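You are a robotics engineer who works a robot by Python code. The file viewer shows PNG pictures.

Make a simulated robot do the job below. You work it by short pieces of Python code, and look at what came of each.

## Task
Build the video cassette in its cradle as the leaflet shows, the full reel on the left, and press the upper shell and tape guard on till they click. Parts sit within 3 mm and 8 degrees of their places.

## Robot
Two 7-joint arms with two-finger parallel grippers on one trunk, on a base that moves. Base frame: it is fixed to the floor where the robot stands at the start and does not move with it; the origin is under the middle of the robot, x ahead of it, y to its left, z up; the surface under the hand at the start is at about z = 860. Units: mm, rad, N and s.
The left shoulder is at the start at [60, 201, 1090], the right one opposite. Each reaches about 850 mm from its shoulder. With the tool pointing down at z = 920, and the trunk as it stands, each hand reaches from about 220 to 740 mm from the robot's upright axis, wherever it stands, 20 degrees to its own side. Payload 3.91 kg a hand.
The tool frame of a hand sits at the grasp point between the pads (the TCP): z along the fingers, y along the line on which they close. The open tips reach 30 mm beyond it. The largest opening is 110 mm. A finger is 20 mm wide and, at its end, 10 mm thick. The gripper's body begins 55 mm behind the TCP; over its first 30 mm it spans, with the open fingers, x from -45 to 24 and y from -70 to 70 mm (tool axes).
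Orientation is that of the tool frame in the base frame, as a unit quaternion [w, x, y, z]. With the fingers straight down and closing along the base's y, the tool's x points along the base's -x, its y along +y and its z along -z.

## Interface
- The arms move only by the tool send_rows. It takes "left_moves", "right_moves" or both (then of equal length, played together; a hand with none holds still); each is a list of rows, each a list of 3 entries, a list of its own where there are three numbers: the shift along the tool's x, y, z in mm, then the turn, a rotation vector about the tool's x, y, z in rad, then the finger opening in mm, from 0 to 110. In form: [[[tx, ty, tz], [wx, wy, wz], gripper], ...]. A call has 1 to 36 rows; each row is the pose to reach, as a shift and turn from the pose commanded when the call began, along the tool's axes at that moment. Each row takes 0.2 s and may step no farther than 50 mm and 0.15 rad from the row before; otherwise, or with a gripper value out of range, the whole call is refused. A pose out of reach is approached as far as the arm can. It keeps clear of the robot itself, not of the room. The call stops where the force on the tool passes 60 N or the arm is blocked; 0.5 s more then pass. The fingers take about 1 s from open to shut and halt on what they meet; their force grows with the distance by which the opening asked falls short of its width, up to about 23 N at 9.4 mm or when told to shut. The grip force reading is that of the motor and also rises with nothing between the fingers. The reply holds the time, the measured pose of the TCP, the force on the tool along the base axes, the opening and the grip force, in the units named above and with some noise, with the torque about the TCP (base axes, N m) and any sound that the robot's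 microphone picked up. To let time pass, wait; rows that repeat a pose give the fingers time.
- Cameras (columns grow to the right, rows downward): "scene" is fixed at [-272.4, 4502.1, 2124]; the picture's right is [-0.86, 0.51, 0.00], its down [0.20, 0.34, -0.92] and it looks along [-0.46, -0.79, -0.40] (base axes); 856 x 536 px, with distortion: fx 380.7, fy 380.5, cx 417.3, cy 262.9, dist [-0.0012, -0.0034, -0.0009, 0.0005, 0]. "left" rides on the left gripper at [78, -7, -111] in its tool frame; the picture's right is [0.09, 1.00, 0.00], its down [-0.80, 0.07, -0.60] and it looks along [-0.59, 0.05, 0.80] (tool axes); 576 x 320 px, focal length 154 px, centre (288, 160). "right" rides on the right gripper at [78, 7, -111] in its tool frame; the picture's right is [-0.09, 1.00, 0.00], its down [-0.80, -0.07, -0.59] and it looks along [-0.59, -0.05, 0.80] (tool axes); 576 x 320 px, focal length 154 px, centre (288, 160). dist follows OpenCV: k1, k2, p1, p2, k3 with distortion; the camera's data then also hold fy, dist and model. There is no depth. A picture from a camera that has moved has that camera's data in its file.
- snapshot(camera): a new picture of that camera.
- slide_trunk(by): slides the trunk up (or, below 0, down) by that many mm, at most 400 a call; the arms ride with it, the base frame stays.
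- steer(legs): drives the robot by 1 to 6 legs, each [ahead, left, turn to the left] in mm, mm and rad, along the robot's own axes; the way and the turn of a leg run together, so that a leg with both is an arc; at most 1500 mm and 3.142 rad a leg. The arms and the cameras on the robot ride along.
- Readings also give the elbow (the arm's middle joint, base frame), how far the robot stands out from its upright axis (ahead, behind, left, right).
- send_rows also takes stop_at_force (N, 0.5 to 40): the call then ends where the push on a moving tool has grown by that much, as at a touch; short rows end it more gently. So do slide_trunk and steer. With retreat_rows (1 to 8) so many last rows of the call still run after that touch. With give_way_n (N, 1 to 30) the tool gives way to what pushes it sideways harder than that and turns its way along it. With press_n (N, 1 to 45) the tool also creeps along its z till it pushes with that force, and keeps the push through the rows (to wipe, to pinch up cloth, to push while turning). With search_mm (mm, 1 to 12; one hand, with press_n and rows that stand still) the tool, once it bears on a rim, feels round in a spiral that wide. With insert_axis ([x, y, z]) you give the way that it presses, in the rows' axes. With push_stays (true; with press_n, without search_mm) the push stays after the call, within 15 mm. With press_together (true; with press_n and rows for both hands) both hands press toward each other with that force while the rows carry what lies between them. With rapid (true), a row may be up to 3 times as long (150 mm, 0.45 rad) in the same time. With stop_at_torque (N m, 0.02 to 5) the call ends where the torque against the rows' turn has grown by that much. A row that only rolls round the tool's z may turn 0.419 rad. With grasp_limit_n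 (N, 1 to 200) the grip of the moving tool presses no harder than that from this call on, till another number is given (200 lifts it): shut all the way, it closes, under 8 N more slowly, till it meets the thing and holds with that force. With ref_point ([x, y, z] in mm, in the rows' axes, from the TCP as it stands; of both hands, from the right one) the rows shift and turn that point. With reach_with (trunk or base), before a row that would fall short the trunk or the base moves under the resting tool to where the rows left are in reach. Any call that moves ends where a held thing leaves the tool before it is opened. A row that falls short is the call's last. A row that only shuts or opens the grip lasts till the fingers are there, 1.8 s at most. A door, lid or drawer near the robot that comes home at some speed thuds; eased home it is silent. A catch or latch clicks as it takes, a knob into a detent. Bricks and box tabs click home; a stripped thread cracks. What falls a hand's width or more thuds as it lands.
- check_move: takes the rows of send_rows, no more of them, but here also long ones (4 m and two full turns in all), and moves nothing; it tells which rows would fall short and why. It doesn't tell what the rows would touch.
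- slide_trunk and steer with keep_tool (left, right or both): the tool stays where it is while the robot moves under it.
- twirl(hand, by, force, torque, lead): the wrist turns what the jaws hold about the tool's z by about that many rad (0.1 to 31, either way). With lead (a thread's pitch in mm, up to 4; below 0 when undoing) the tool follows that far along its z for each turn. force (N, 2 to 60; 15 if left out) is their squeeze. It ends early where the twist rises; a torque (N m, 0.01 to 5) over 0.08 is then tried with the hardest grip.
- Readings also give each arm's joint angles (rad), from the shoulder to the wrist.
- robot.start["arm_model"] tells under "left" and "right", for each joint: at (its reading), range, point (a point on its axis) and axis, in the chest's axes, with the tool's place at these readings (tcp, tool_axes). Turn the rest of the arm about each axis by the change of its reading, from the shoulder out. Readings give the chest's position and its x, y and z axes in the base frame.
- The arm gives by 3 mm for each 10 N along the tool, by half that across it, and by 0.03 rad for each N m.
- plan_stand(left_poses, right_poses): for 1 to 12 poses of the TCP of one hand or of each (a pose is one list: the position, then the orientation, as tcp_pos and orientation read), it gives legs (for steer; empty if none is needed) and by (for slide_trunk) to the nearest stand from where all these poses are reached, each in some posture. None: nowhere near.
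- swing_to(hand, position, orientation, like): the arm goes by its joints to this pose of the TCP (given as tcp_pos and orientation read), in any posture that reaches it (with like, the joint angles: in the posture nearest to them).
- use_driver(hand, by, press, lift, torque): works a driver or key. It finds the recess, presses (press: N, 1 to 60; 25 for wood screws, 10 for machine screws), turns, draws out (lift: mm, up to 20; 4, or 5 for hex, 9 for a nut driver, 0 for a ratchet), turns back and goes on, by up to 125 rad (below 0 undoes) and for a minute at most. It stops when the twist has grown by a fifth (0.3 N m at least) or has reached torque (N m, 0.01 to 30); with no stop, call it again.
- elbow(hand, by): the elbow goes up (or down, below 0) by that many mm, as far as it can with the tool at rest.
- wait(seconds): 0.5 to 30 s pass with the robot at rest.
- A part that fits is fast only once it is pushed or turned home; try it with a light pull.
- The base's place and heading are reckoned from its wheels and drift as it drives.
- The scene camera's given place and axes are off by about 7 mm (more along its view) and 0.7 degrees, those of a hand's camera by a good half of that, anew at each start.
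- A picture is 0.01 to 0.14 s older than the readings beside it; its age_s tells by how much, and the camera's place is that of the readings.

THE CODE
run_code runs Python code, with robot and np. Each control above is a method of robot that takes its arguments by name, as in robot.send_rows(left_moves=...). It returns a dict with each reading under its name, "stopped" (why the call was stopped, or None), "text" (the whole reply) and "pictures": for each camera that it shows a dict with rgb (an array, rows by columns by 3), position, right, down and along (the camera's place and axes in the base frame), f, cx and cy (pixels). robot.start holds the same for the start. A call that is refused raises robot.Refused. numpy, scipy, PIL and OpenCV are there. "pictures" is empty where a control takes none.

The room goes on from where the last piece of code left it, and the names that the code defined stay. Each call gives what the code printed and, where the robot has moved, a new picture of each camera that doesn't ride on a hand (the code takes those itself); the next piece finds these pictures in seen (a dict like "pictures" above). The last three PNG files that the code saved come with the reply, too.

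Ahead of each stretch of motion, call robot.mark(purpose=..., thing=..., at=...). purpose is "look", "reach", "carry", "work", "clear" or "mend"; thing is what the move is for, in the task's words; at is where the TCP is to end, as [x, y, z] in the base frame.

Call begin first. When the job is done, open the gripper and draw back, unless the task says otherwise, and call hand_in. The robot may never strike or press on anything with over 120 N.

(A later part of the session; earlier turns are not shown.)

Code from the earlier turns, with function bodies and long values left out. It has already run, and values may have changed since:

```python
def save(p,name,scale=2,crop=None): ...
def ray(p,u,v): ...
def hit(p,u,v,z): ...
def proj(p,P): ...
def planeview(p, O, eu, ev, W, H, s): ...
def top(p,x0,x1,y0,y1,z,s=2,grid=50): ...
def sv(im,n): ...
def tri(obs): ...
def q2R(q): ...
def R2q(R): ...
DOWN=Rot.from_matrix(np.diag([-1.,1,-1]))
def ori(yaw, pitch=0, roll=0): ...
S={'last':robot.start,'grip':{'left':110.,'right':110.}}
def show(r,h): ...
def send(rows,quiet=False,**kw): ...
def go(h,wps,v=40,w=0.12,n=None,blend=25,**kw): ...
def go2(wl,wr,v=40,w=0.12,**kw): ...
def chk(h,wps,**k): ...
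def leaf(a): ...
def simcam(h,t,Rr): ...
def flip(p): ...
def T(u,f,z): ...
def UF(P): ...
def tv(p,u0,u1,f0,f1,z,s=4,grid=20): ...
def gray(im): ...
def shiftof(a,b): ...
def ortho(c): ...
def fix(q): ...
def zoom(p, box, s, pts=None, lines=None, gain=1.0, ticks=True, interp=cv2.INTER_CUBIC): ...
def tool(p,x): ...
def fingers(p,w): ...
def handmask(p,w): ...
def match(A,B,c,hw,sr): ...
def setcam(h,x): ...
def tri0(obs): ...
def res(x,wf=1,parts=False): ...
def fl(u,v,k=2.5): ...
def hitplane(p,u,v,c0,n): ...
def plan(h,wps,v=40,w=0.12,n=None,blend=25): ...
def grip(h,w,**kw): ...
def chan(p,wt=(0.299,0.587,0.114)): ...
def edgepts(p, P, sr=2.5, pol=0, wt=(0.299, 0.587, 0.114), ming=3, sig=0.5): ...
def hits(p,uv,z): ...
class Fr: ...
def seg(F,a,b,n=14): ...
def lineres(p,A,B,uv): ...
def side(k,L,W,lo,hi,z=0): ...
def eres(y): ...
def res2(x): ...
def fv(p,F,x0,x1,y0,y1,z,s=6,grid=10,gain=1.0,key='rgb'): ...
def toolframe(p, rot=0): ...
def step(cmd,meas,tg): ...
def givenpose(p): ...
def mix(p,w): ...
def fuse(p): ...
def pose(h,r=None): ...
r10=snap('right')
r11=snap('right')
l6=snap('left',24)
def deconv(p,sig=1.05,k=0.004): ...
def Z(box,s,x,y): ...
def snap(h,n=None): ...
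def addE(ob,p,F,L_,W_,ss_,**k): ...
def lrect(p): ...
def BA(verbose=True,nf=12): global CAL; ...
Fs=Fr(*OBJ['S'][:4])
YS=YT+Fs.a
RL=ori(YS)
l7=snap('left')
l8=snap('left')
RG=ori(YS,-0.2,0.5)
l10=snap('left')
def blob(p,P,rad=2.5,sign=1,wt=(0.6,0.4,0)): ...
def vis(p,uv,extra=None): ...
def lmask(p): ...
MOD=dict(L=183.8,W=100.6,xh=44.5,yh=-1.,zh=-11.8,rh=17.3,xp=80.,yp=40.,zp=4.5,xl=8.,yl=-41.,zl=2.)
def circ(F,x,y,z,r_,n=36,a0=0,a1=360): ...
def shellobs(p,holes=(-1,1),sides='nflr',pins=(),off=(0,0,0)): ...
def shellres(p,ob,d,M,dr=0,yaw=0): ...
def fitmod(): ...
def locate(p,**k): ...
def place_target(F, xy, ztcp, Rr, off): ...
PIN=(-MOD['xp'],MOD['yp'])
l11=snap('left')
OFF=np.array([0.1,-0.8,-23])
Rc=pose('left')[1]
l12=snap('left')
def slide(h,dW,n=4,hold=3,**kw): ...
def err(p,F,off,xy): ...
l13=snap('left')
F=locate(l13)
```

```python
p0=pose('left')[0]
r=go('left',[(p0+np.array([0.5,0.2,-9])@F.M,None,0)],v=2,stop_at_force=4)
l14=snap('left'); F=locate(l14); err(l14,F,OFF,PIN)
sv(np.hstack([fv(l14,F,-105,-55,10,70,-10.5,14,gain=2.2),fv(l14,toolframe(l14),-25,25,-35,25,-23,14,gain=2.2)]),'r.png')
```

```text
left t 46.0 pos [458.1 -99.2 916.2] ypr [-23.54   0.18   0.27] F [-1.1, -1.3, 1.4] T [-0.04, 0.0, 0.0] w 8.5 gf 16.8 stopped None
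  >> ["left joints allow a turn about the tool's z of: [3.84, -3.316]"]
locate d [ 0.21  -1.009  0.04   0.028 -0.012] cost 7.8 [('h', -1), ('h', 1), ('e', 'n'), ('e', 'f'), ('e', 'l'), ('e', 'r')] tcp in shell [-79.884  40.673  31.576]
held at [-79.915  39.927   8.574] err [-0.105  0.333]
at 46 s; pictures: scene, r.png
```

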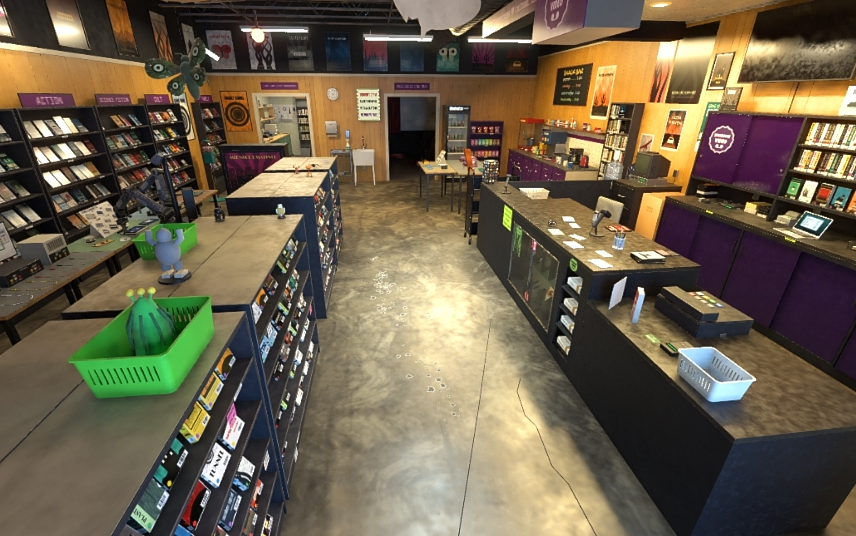

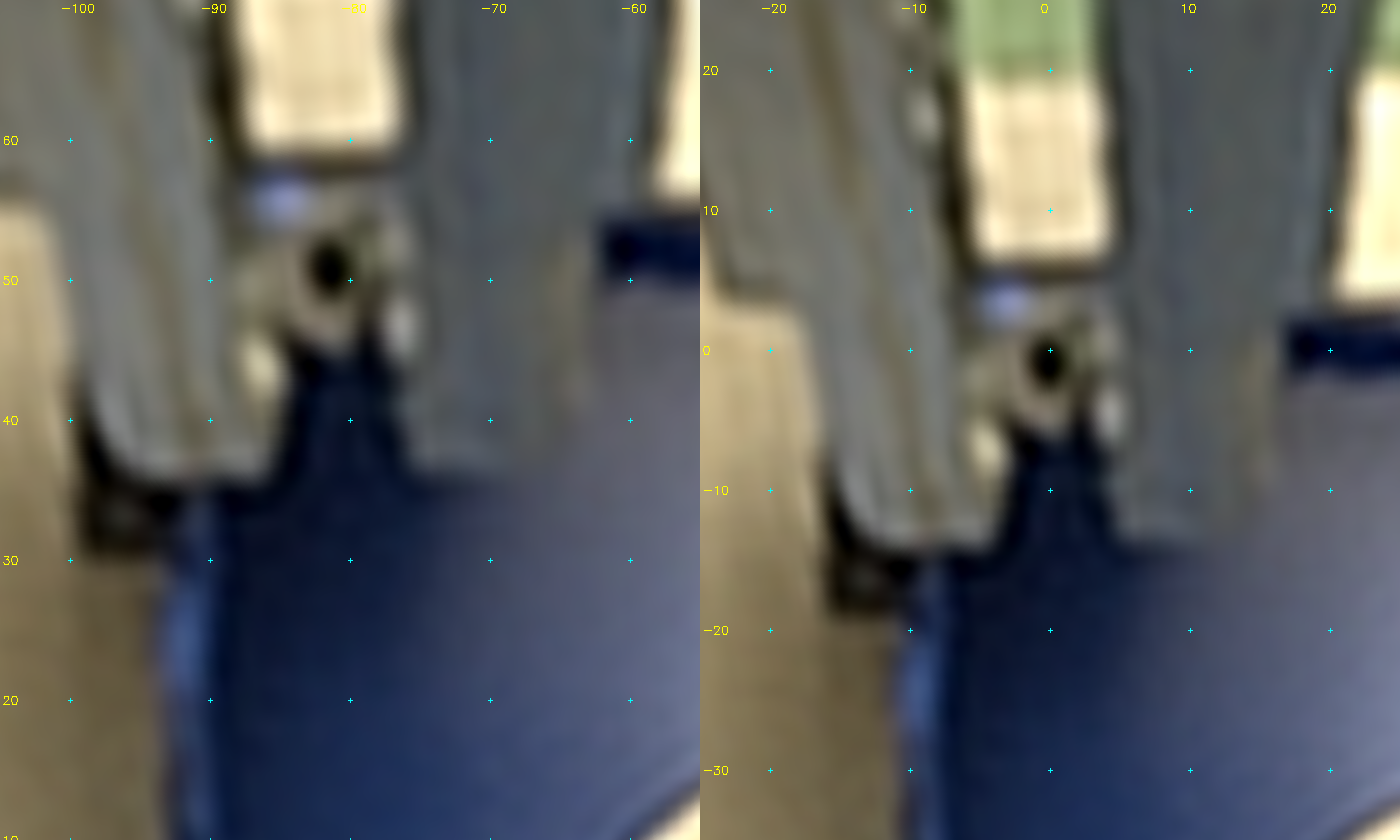

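```python
p0=pose('left')[0]
robot.mark(purpose='clear',thing='guide roller',at=(p0+[0,0,45]).tolist())
r=grip('left',20)
l15=snap('left'); F=locate(l15)
c=blob(l15,F(-80,40.3,5.5),sign=-1); o_,d_=ray(l15,*c); o_=F.inv(o_); d_=d_@F.M.T; X=o_+d_*(40.26-o_[1])/d_[1]; print('top of roller',X)
sv(np.hstack([fv(l15,F,-105,-55,10,70,5.5,14,gain=2.2),fv(l14,l14['F'],-105,-55,10,70,5.5,14,gain=2.2)]),'r.png')
```

```text
left t 46.8 pos [456.6 -98.8 916.3] ypr [-23.54   0.15   0.38] F [1.6, 1.1, 3.0] T [0.03, -0.04, 0.01] w 20.0 gf 0.0 stopped None
  >> ["left joints allow a turn about the tool's z of: [3.84, -3.316]"]
locate d [-1.184  0.117 -0.189  0.014 -0.043] cost 7.9 [('h', -1), ('h', 1), ('e', 'n'), ('e', 'f'), ('e', 'l'), ('e', 'r')] tcp in shell [-81.932  40.86   31.663]
top of roller [-79.581  40.26    7.953]
at 47 s; pictures: scene, r.png
```

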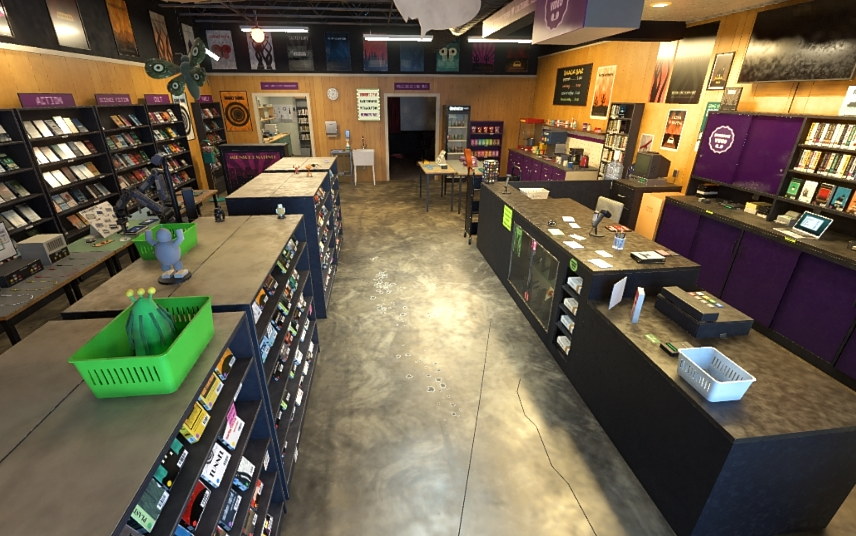

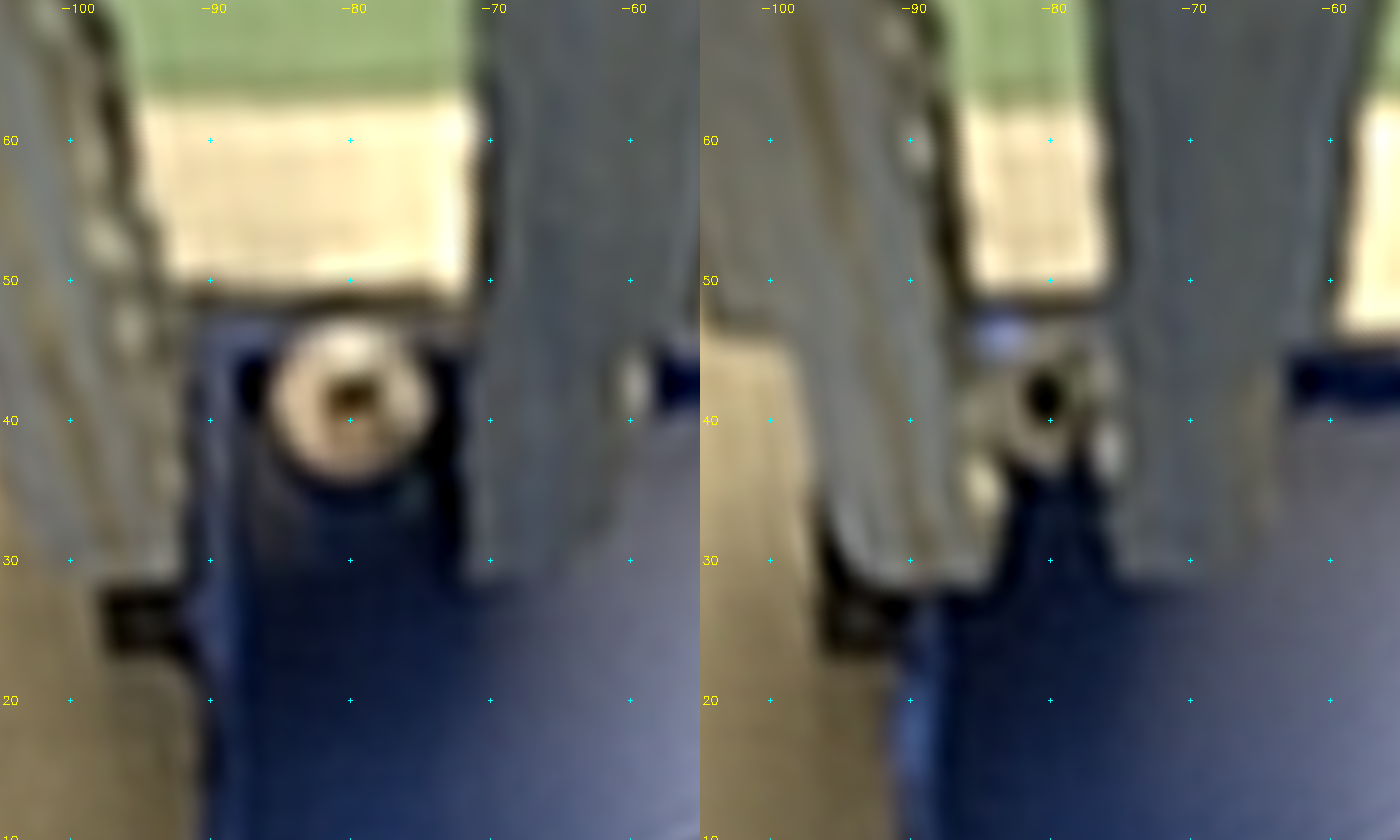

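```python
p0=pose('left')[0]
robot.mark(purpose='reach',thing='guide roller',at=T(-439.3,-44.3,909).tolist())
r=go('left',[(p0+[0,0,55],RL,20),(T(-439.3,-44.5,970),RL,20),(T(-439.3,-44.5,925),RL,20)],v=35,blend=30)
l16=snap('left'); print(UF(pose('left')[0]))
save(flip(l16),'l.png',2.5)
sv(np.hstack([tv(l16,-470,-380,-112,-20,884,8,10),tv(l7,-470,-380,-112,-20,884,8,10)]),'r.png')
sv(zoom(l10,(425,140,505,200),16,gain=1.7,pts=[T(-439.3,-44.3,884),T(-439.3,-44.3,868)]),'s.png')
```

```text
left t 50.2 pos [671.4 172.2 923.3] ypr [-24.01  -0.2   -0.16] F [-1.6, 1.0, 0.3] T [0.03, -0.03, 0.01] w 20.2 gf 0.1 stopped None
  >> ["left joints allow a turn about the tool's z of: [2.793, -3.491]"]
[-440.126  -43.722  923.125]
at 50 s; pictures: scene, l.png, r.png, s.png
```

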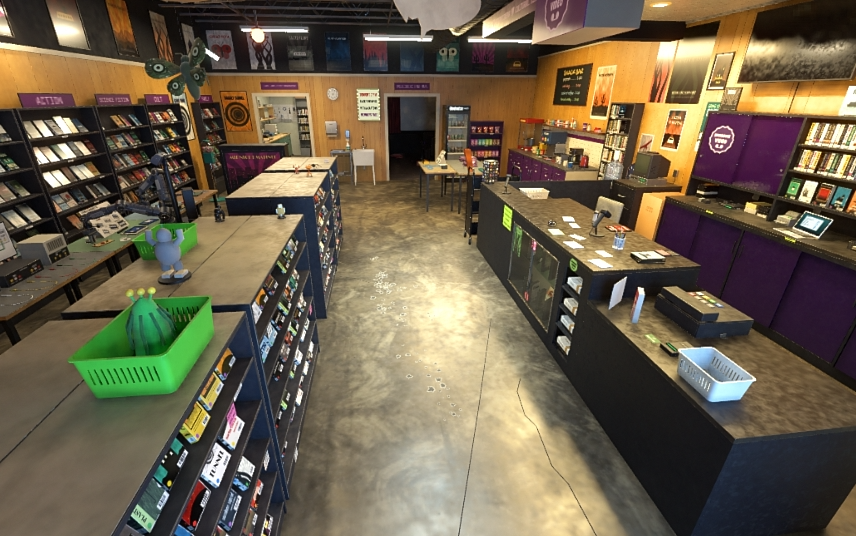

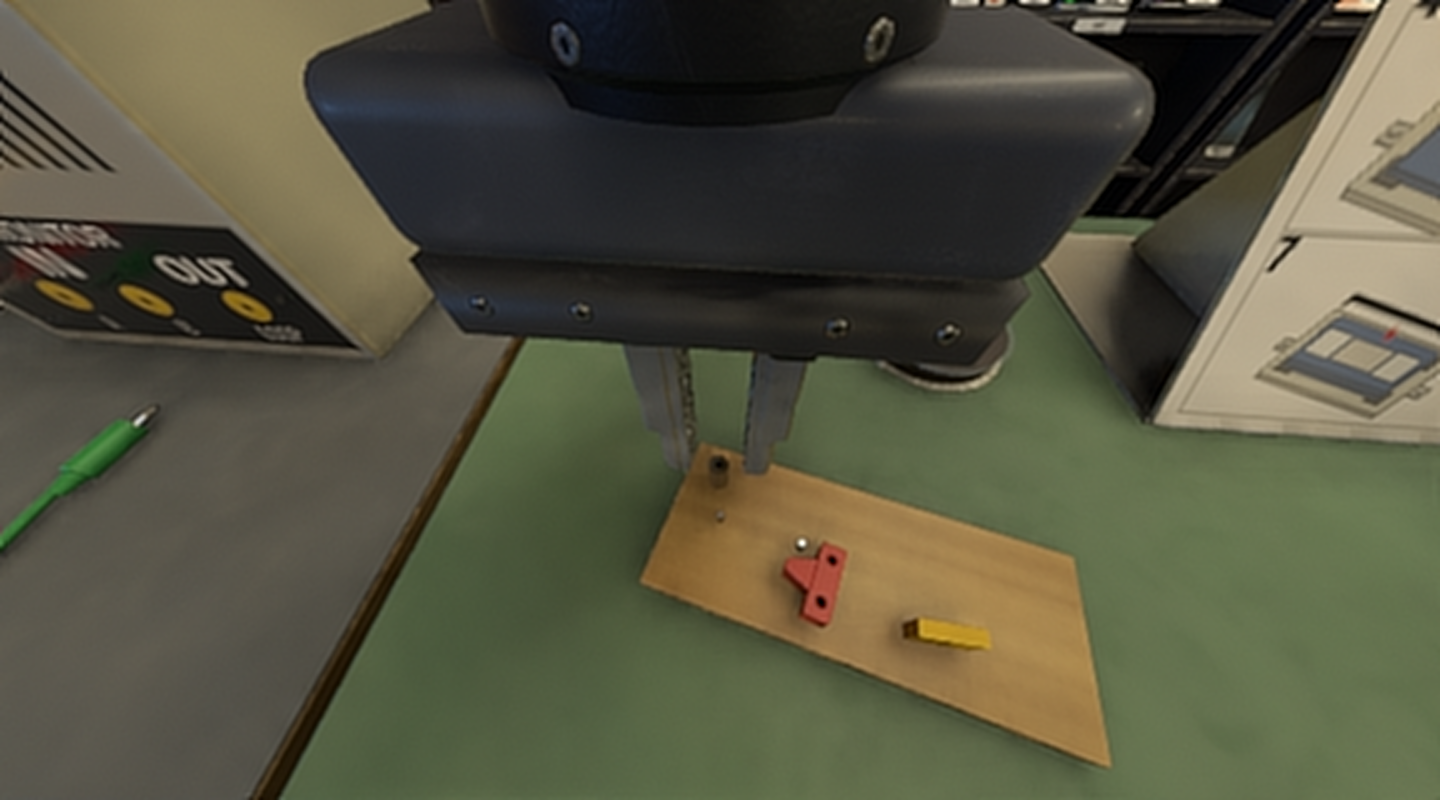

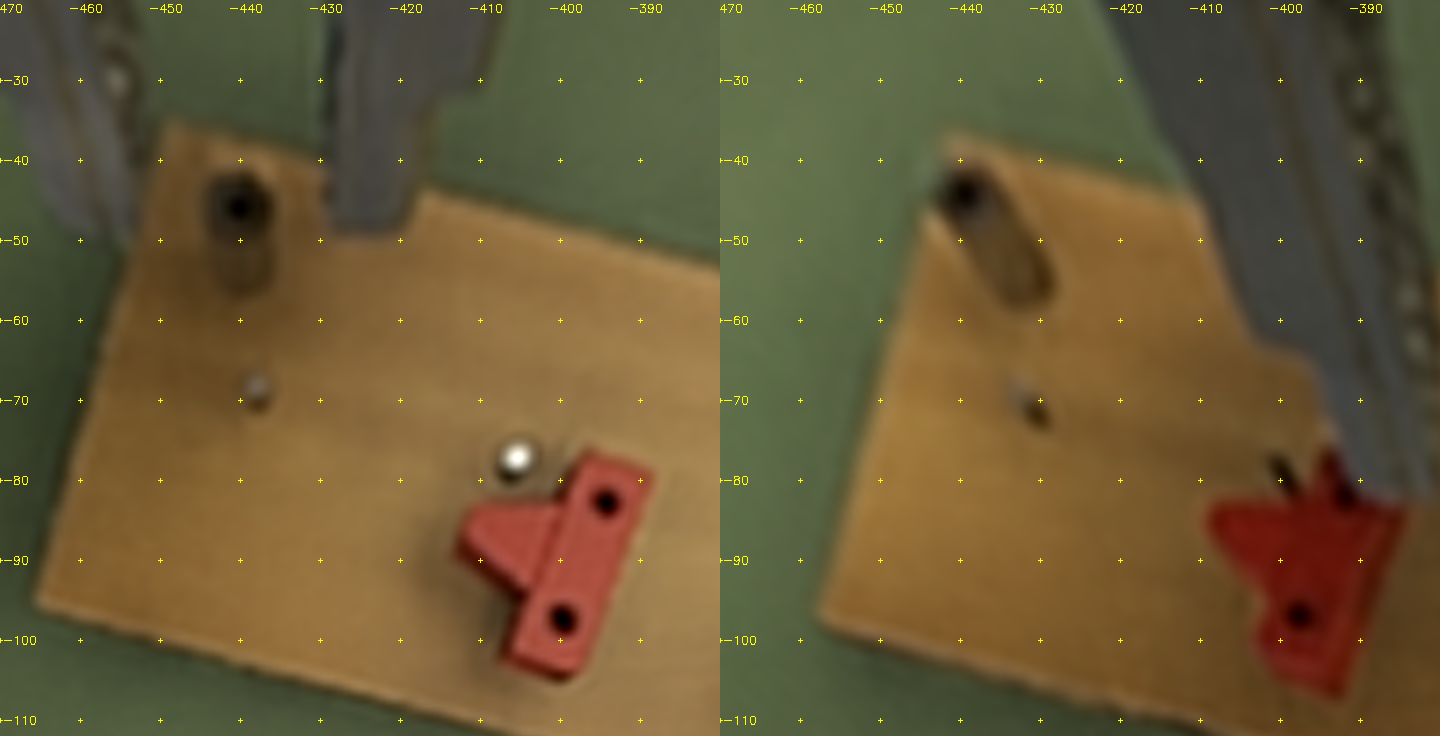

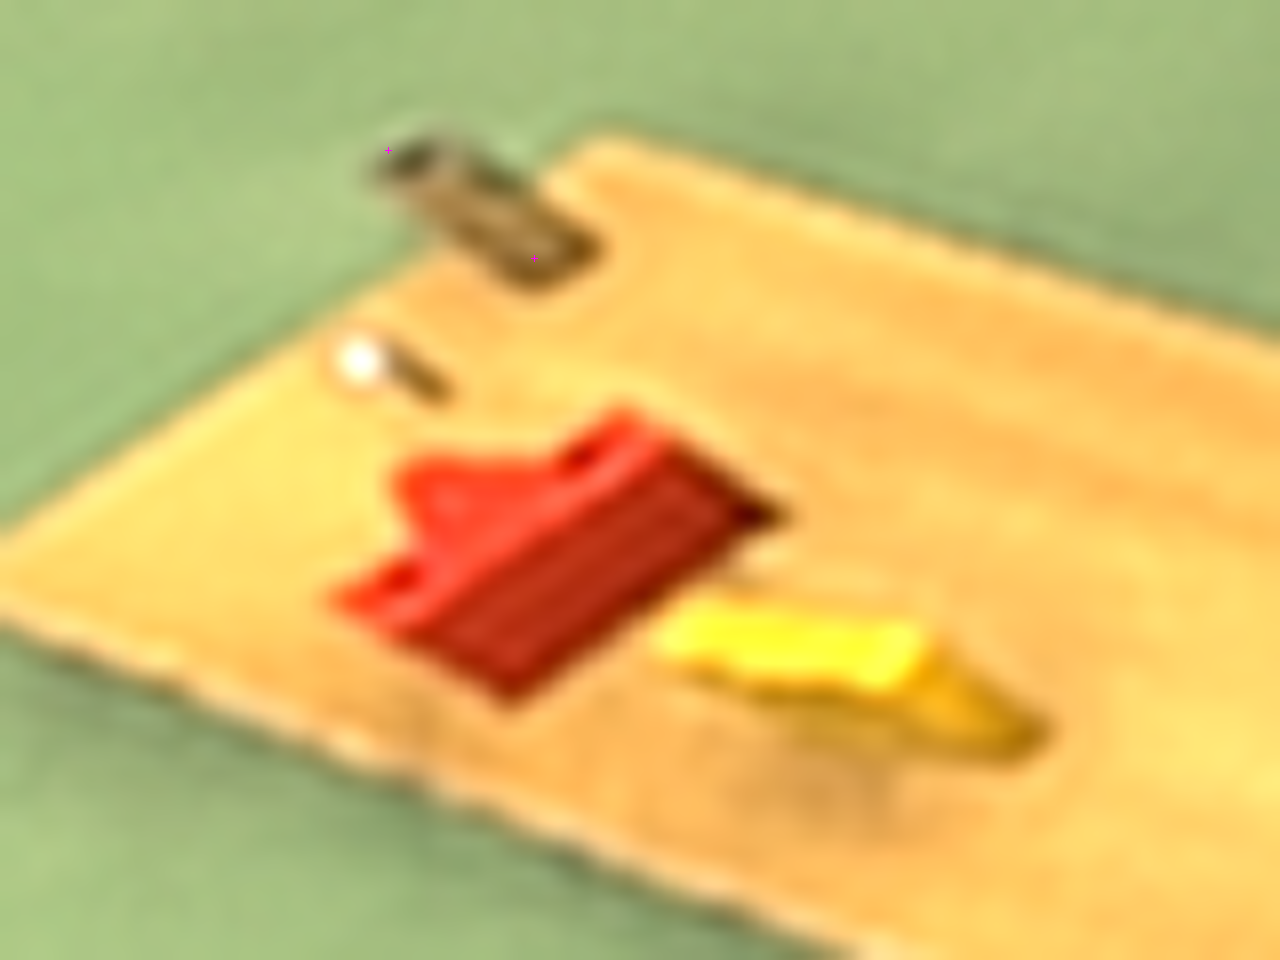

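```python
r=go('left',[(T(-440,-45.1,907.3),RL,16)],v=6)
l17=snap('left'); print(UF(pose('left')[0]))
r=grip('left',0,grasp_limit_n=12)
l18=snap('left'); print(UF(pose('left')[0]))
ztop=882.5-(l17['tcp'][0][2]+l18['tcp'][0][2])/2; print(ztop)
sv(np.hstack([fv(l17,toolframe(l17),-30,30,-35,25,ztop,12,gain=2),fv(l18,toolframe(l18),-30,30,-35,25,ztop,12,gain=2)]),'l.png')
def level_like(Rg,yaw):
    e=(Rg*DOWN.inv()).as_euler('ZYX',degrees=True); return ori(yaw,-e[1],e[2])
if 7<r['left_gripper_width']<10:
    robot.mark(purpose='carry',thing='guide roller',at=Fs(80,40,32).tolist())
    RG=level_like(pose('left')[1],YS); p0=pose('left')[0]
    r=go('left',[(p0+[0,0,65],RG,0),(Fs(74,41,100),RG,0),(Fs(80,41.3,58),RG,0)],v=35,blend=30)
    l19=snap('left'); F=locate(l19)
    sv(fv(l19,F,-110,110,-65,65,5.5,7,gain=1.6),'s.png')
    sv(np.hstack([fv(l19,F,55,105,10,70,-10.5,14,gain=2.2),fv(l19,toolframe(l19),-25,25,-35,25,ztop,14,gain=2.2)]),'r.png')
```

```text
left t 51.5 pos [672.3 173.5 907.7] ypr [-24.01  -0.31  -0.18] F [0.2, 0.6, -0.2] T [0.01, -0.03, 0.01] w 16.2 gf 0.0 stopped None
  >> ["left joints allow a turn about the tool's z of: [2.793, -3.491]"]
[-439.991  -43.665  908.503]
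left t 52.4 pos [670.  171.9 907.5] ypr [-24.01  -0.     0.  ] F [-0.5, 0.5, 0.1] T [-0.02, -0.04, 0.0] w 8.8 gf 15.1 stopped None
  >> ["left joints allow a turn about the tool's z of: [2.793, -3.491]"]
[-438.455  -44.431  907.734]
-25.61843185845987
left t 56.9 pos [ 395.2 -245.1  943.1] ypr [-23.43  -0.16   0.2 ] F [-0.2, 0.0, -1.1] T [0.03, 0.04, -0.01] w 8.7 gf 15.1 stopped None
  >> ["left joints allow a turn about the tool's z of: [4.014, -2.793]"]
locate d [0.27  0.142 0.606 0.247 0.024] cost 11.4 [('h', -1), ('h', 1), ('e', 'n'), ('e', 'f'), ('e', 'l'), ('e', 'r')] tcp in shell [78.68  43.296 58.576]
at 57 s; pictures: scene, l.png, s.png, r.png
```

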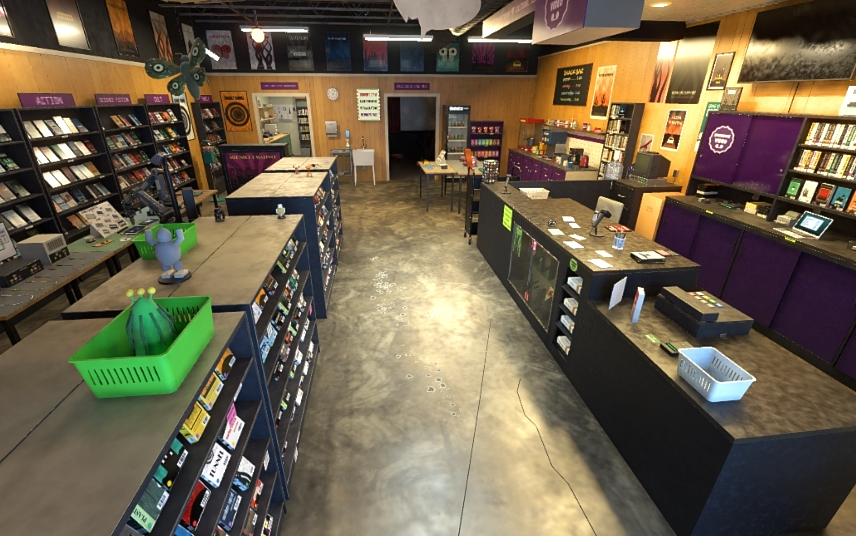

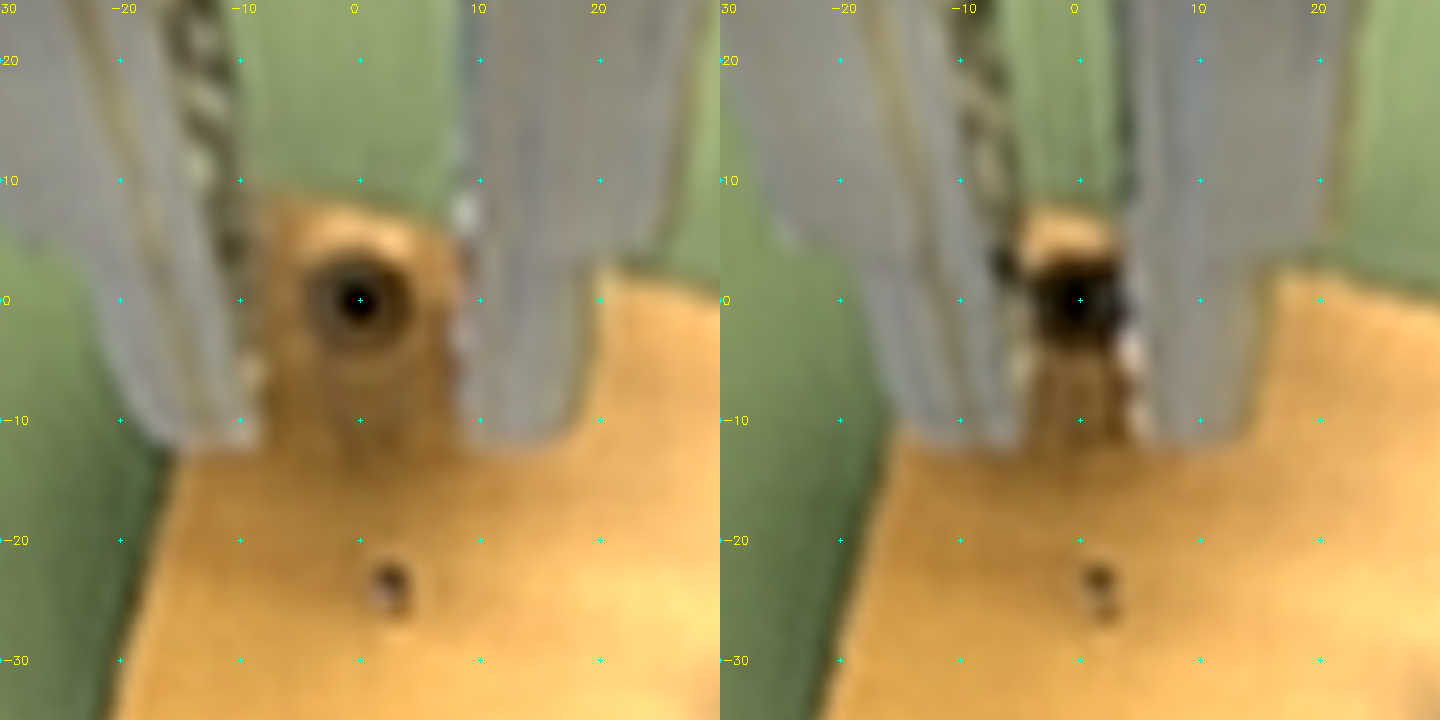

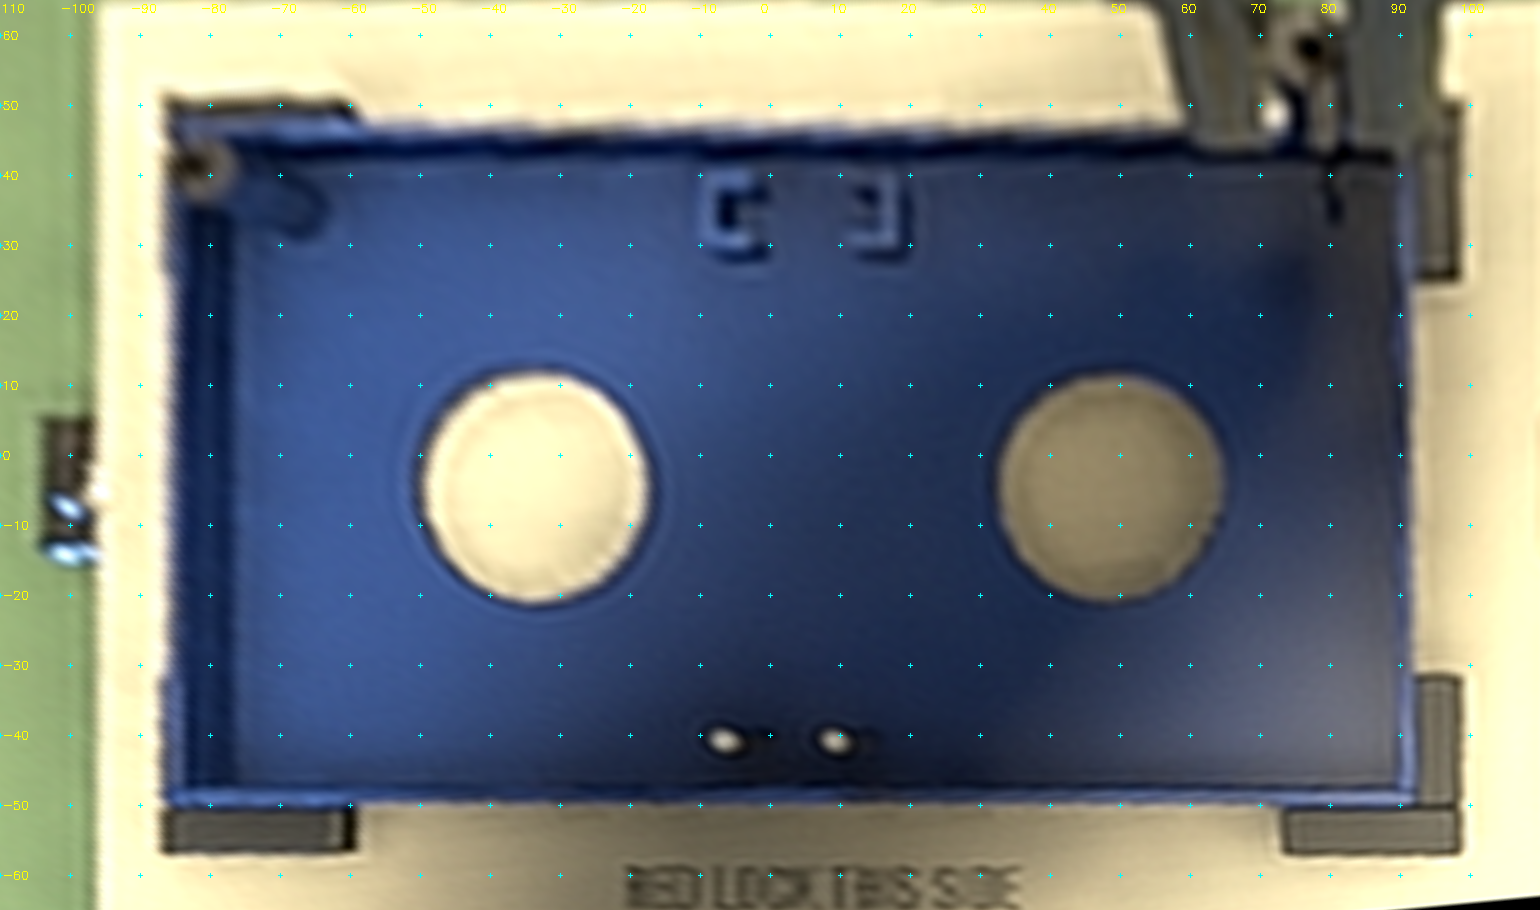

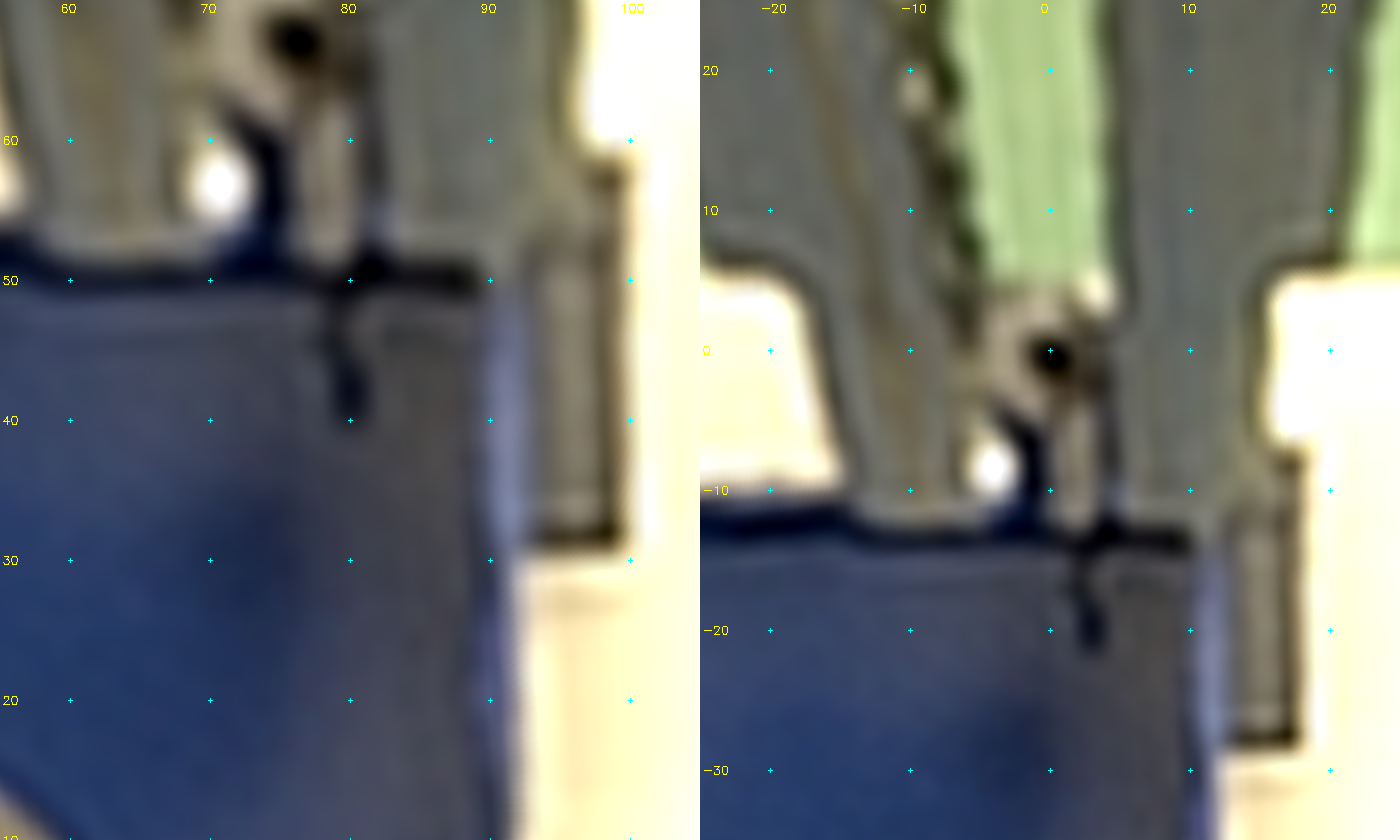

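```python
OFF=np.array([0.,-0.65,-25.]); PIN=(MOD['xp'],MOD['yp']); Rc=pose('left')[1]
r=go('left',[(place_target(F,PIN,54,Rc,OFF),None,0),(place_target(F,PIN,48.5,Rc,OFF),None,0)],v=4)
l20=snap('left'); F=locate(l20); e=err(l20,F,OFF,PIN)
r=slide('left',e*(0.8 if np.linalg.norm(e)>0.5 else 0),n=2,hold=6,press_n=2)
l21=snap('left'); F=locate(l21); e=err(l21,F,OFF,PIN)
sv(np.hstack([fv(l21,F,55,105,10,70,-10.5,14,gain=2.2),fv(l21,toolframe(l21),-25,25,-35,25,ztop,14,gain=2.2)]),'r.png')
```

```text
left t 58.4 pos [ 392.2 -246.6  931.8] ypr [-23.43  -0.16   0.2 ] F [0.4, -0.1, 0.5] T [0.01, -0.01, 0.0] w 8.7 gf 15.3 stopped None
  >> ["left joints allow a turn about the tool's z of: [4.014, -2.793]"]
locate d [-0.394 -0.543  0.604  0.216  0.027] cost 11.3 [('h', -1), ('h', 1), ('e', 'n'), ('e', 'f'), ('e', 'l'), ('e', 'r')] tcp in shell [80.417 40.615 48.55 ]
held at [80.377 39.913 23.551] err [-0.357  0.347]
left t 60.3 pos [ 392.2 -246.3  926.2] ypr [-23.43  -0.16   0.2 ] F [-0.1, 0.3, 0.0] T [0.03, 0.01, 0.02] w 8.7 gf 14.8 stopped None
  >> ["left joints allow a turn about the tool's z of: [4.014, -2.793]"]
locate d [-0.951 -1.469  0.605  0.195  0.007] cost 12.6 [('h', -1), ('h', 1), ('e', 'n'), ('e', 'f'), ('e', 'l'), ('e', 'r')] tcp in shell [80.47  40.727 42.238]
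held at [80.418 40.053 17.239] err [-0.398  0.207]
at 60 s; pictures: scene, r.png
```

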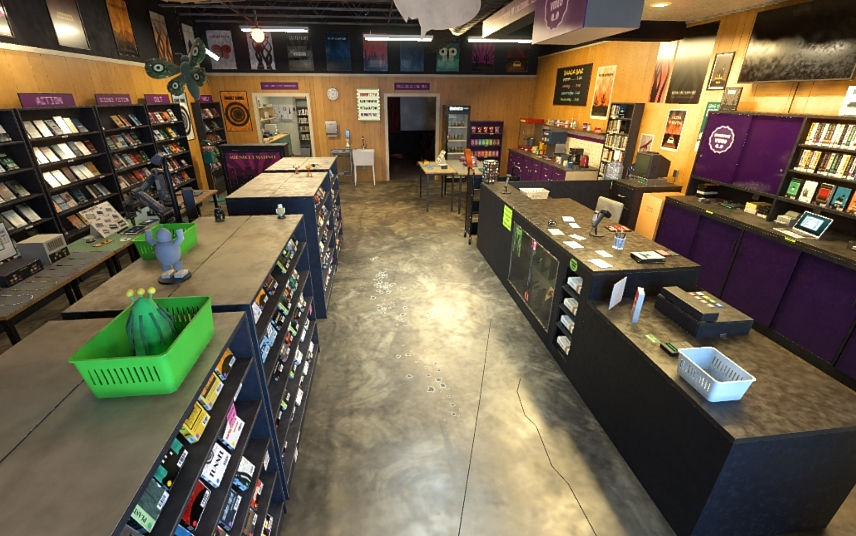

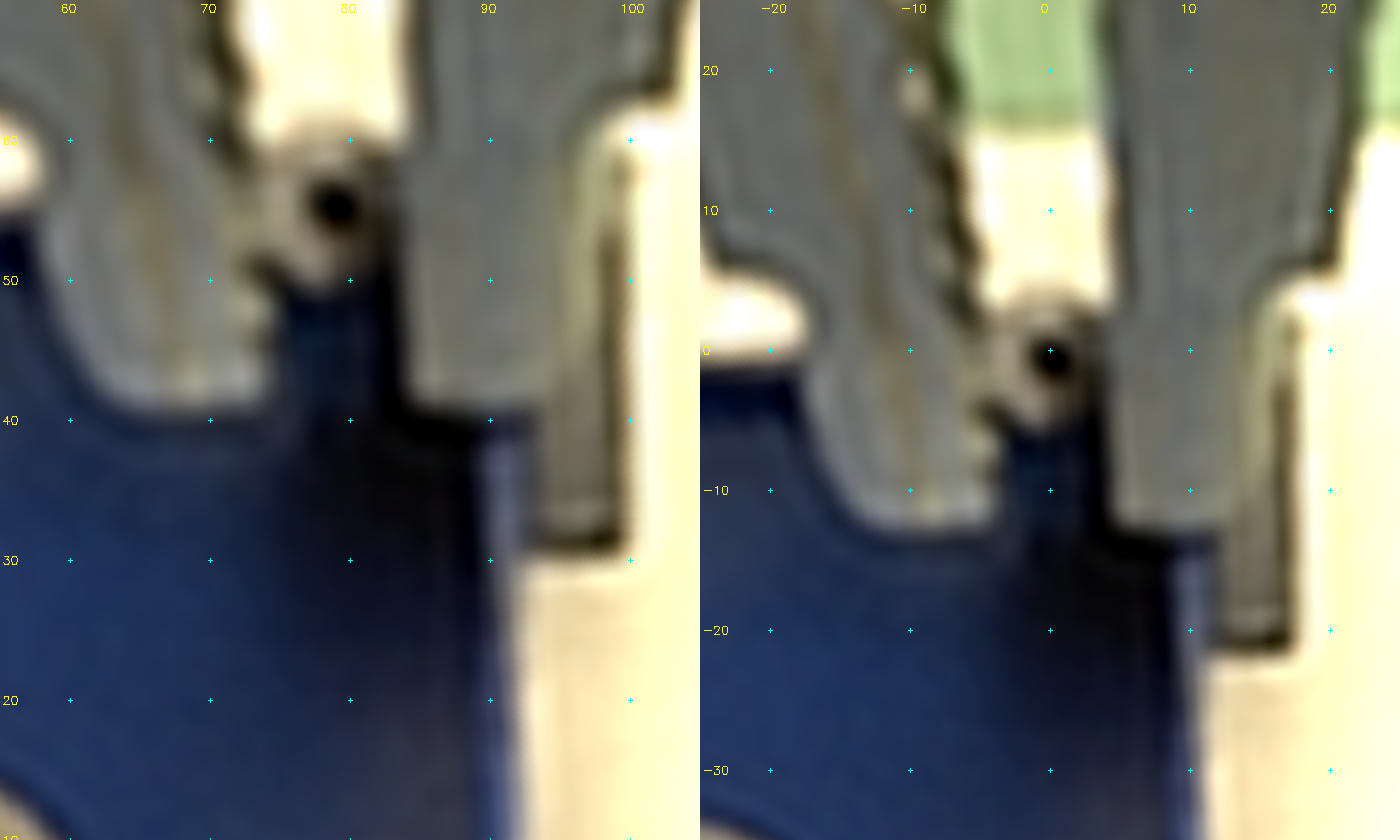

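```python
p0=pose('left')[0]
r=go('left',[(p0+[0,0,-12.5],None,0)],v=2,stop_at_force=3)
l22=snap('left'); F=locate(l22); e=err(l22,F,OFF,PIN)
if F.inv(l22['tcp'][0])[2]<34.5:
    robot.mark(purpose='clear',thing='guide roller',at=F(80,41,85).tolist())
    r=grip('left',20)
    l23=snap('left'); F=locate(l23)
    sv(fv(l23,F,-110,110,-65,65,5.5,7,gain=1.8),'s.png')
    sv(np.hstack([fv(l23,F,-105,-55,15,65,5.5,14,gain=2.2),fv(l23,F,55,105,15,65,5.5,14,gain=2.2)]),'r.png')
```

```text
left t 62.5 pos [ 393.  -246.4  917.6] ypr [-23.43  -0.18   0.31] F [-0.7, 2.1, 0.7] T [0.05, 0.0, -0.01] w 8.7 gf 14.4 stopped stopped in row 8 (left hand): the force on the tool changed by as much as was asked; the commanded pose now lies on the row's line, as far along as the tool got
  >> ["left joints allow a turn about the tool's z of: [4.014, -2.793]", "stopped in row 8 (left hand): the force on the tool changed by as much as was asked; the commanded pose now lies on the row's line, as far along as the tool got"]
locate d [ 0.068 -1.132 -0.043  0.131  0.011] cost 10.4 [('h', -1), ('h', 1), ('e', 'n'), ('e', 'f'), ('e', 'l'), ('e', 'r')] tcp in shell [80.704 40.971 32.848]
held at [80.618 40.244  7.85 ] err [-0.598  0.016]
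left t 63.4 pos [ 392.4 -248.2  916.6] ypr [-23.43  -0.27   0.18] F [0.0, 0.4, -0.4] T [0.0, -0.03, 0.02] w 19.5 gf 0.1 stopped None
  >> ["left joints allow a turn about the tool's z of: [4.014, -2.793]"]
locate d [-0.513 -1.855  0.627  0.152  0.04 ] cost 12.1 [('h', -1), ('h', 1), ('e', 'n'), ('e', 'f'), ('e', 'l'), ('e', 'r')] tcp in shell [81.053 40.271 33.281]
at 63 s; pictures: scene, s.png, r.png
```

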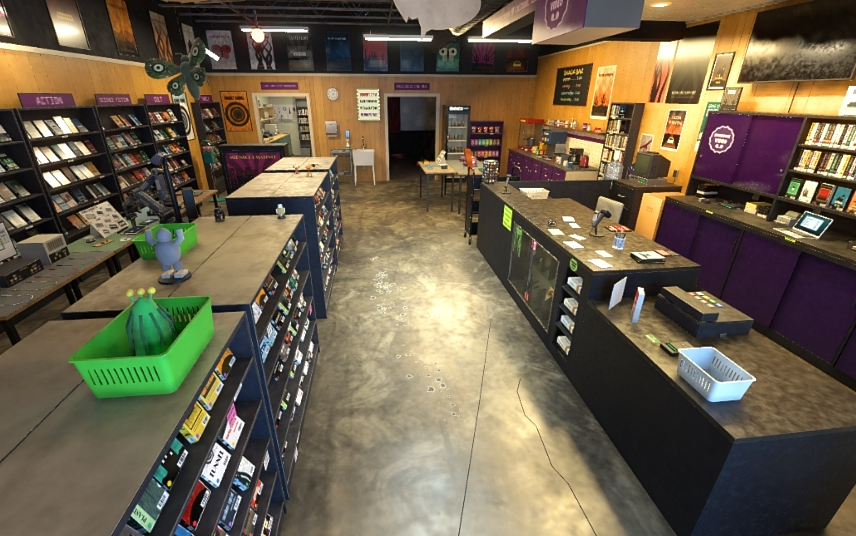

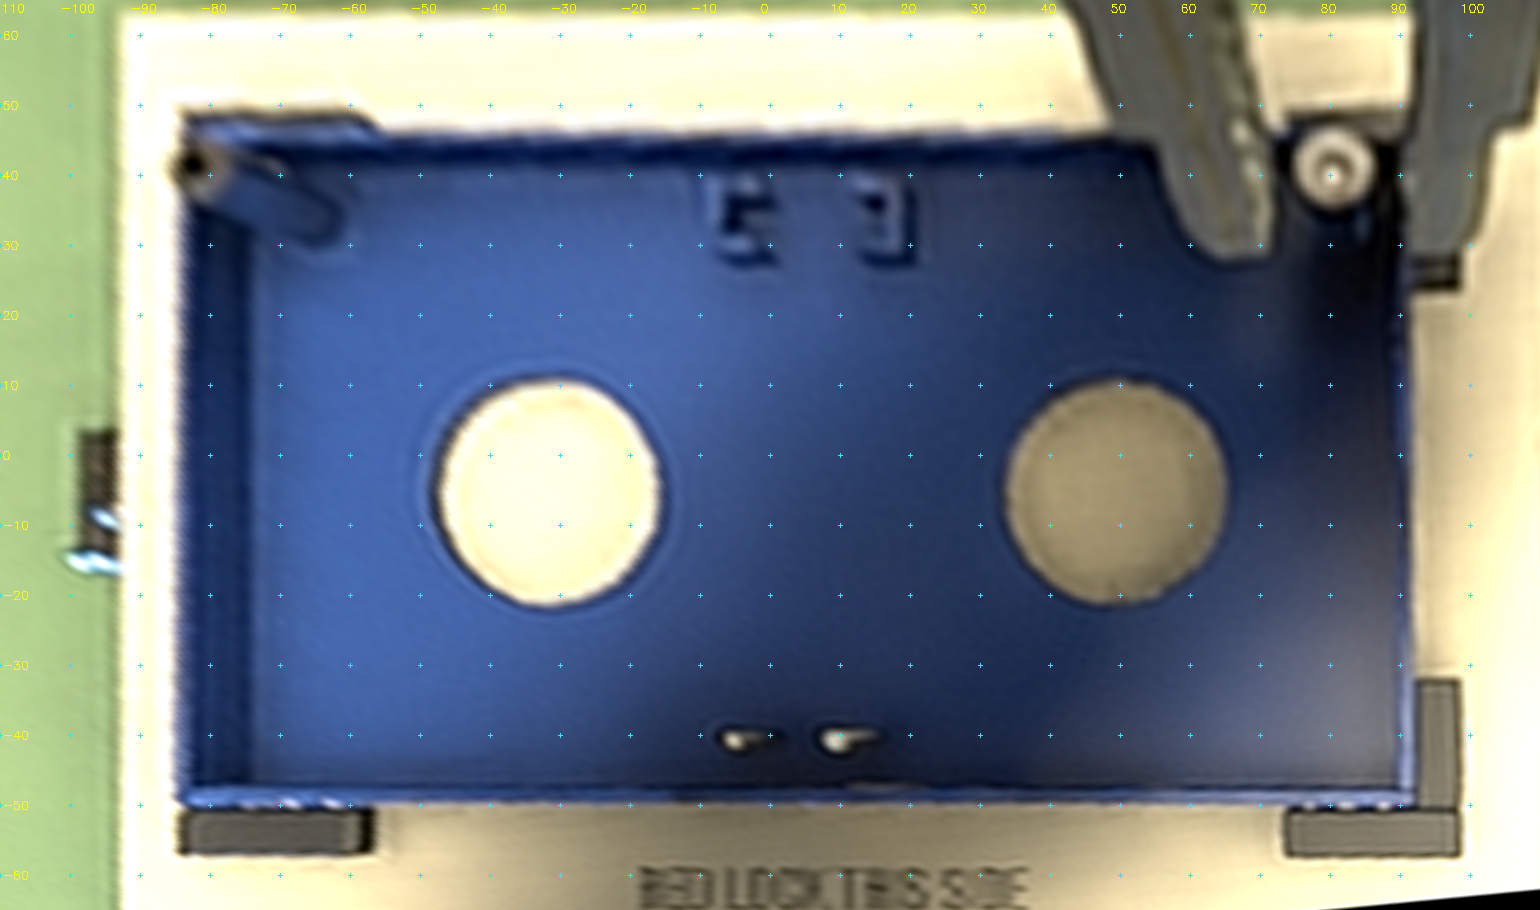

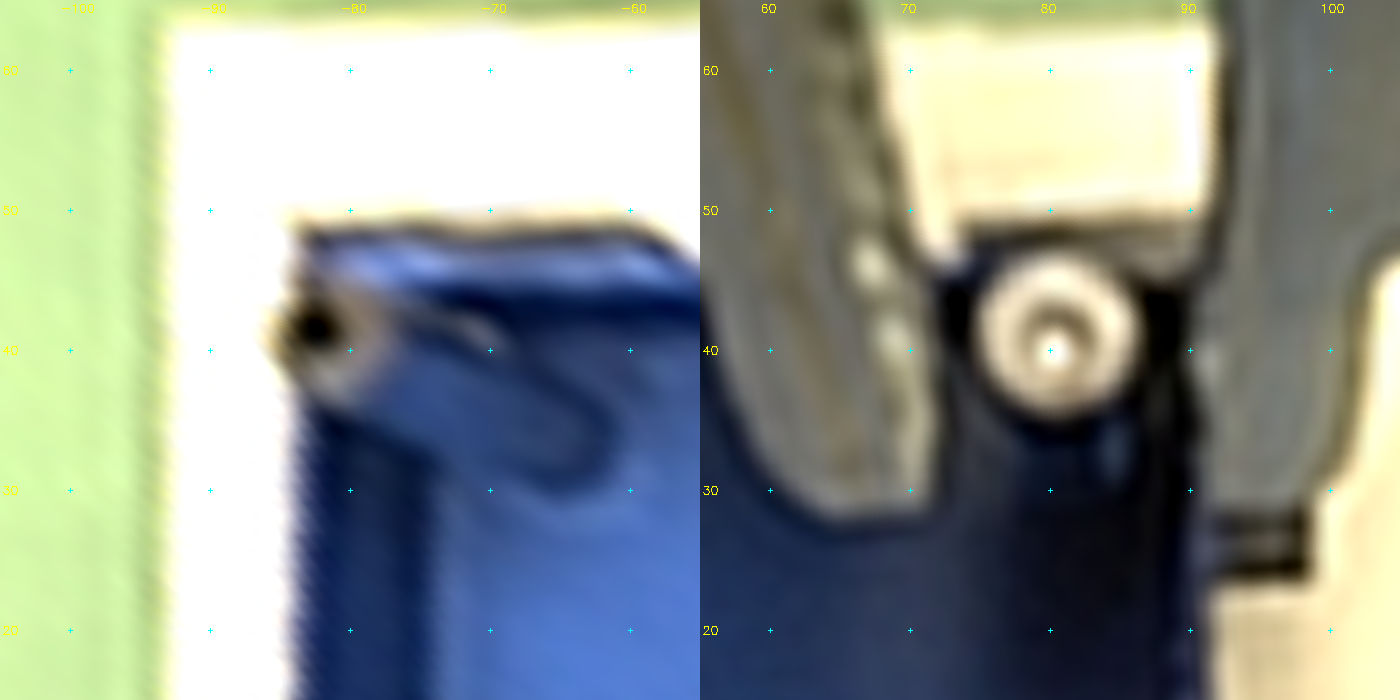

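```python
sv(np.vstack([np.hstack([tv(p,-420,-335,-118,-68,880.5,9,10) for p in pp]) for pp in ((l7,l16),(l10,l17))]),'l.png')
sv(np.vstack([np.hstack([fv(p,p['F'],-25,25,22,54,-3.5,15,5,gain=2) for p in pp]) for pp in ((l10,l19),(l15,l23))]),'s.png')
locate(r11);locate(r10)
sv(np.hstack([fv(p,p['F'],-25,25,22,54,-3.5,15,5,gain=2.5) for p in (r10,r11)]),'r.png')
for nm,P in (('far hole',(-393,-82)),('near hole',(-398.5,-97))):
    X,e=tri([(p,*blob(p,T(*P,880.5),sign=-1)) for p in (l6,l16,l17,l8)]); print(nm,UF(X),e)
```

```text
locate d [-0.026  0.721  0.327 -0.019 -0.102] cost 5.1 [('h', -1), ('h', 1), ('e', 'n'), ('e', 'f'), ('e', 'l'), ('e', 'r')] tcp in shell [ 15.187   0.356 102.79 ]
locate d [ 0.255 -0.585 -1.287 -0.042 -0.057] cost 4.5 [('h', -1), ('h', 1), ('e', 'n'), ('e', 'f'), ('e', 'r')] tcp in shell [ 1.715 -0.008 19.917]
far hole [-393.085  -81.425  881.4  ] [[0.3, 0.4], [-0.5, 0.7], [0.0, -0.5], [0.0, -0.7]]
near hole [-398.669  -96.404  881.7  ] [[0.1, 0.3], [-0.5, 0.7], [0.2, -0.5], [0.1, -0.6]]
at 63 s; pictures: l.png, s.png, r.png
```

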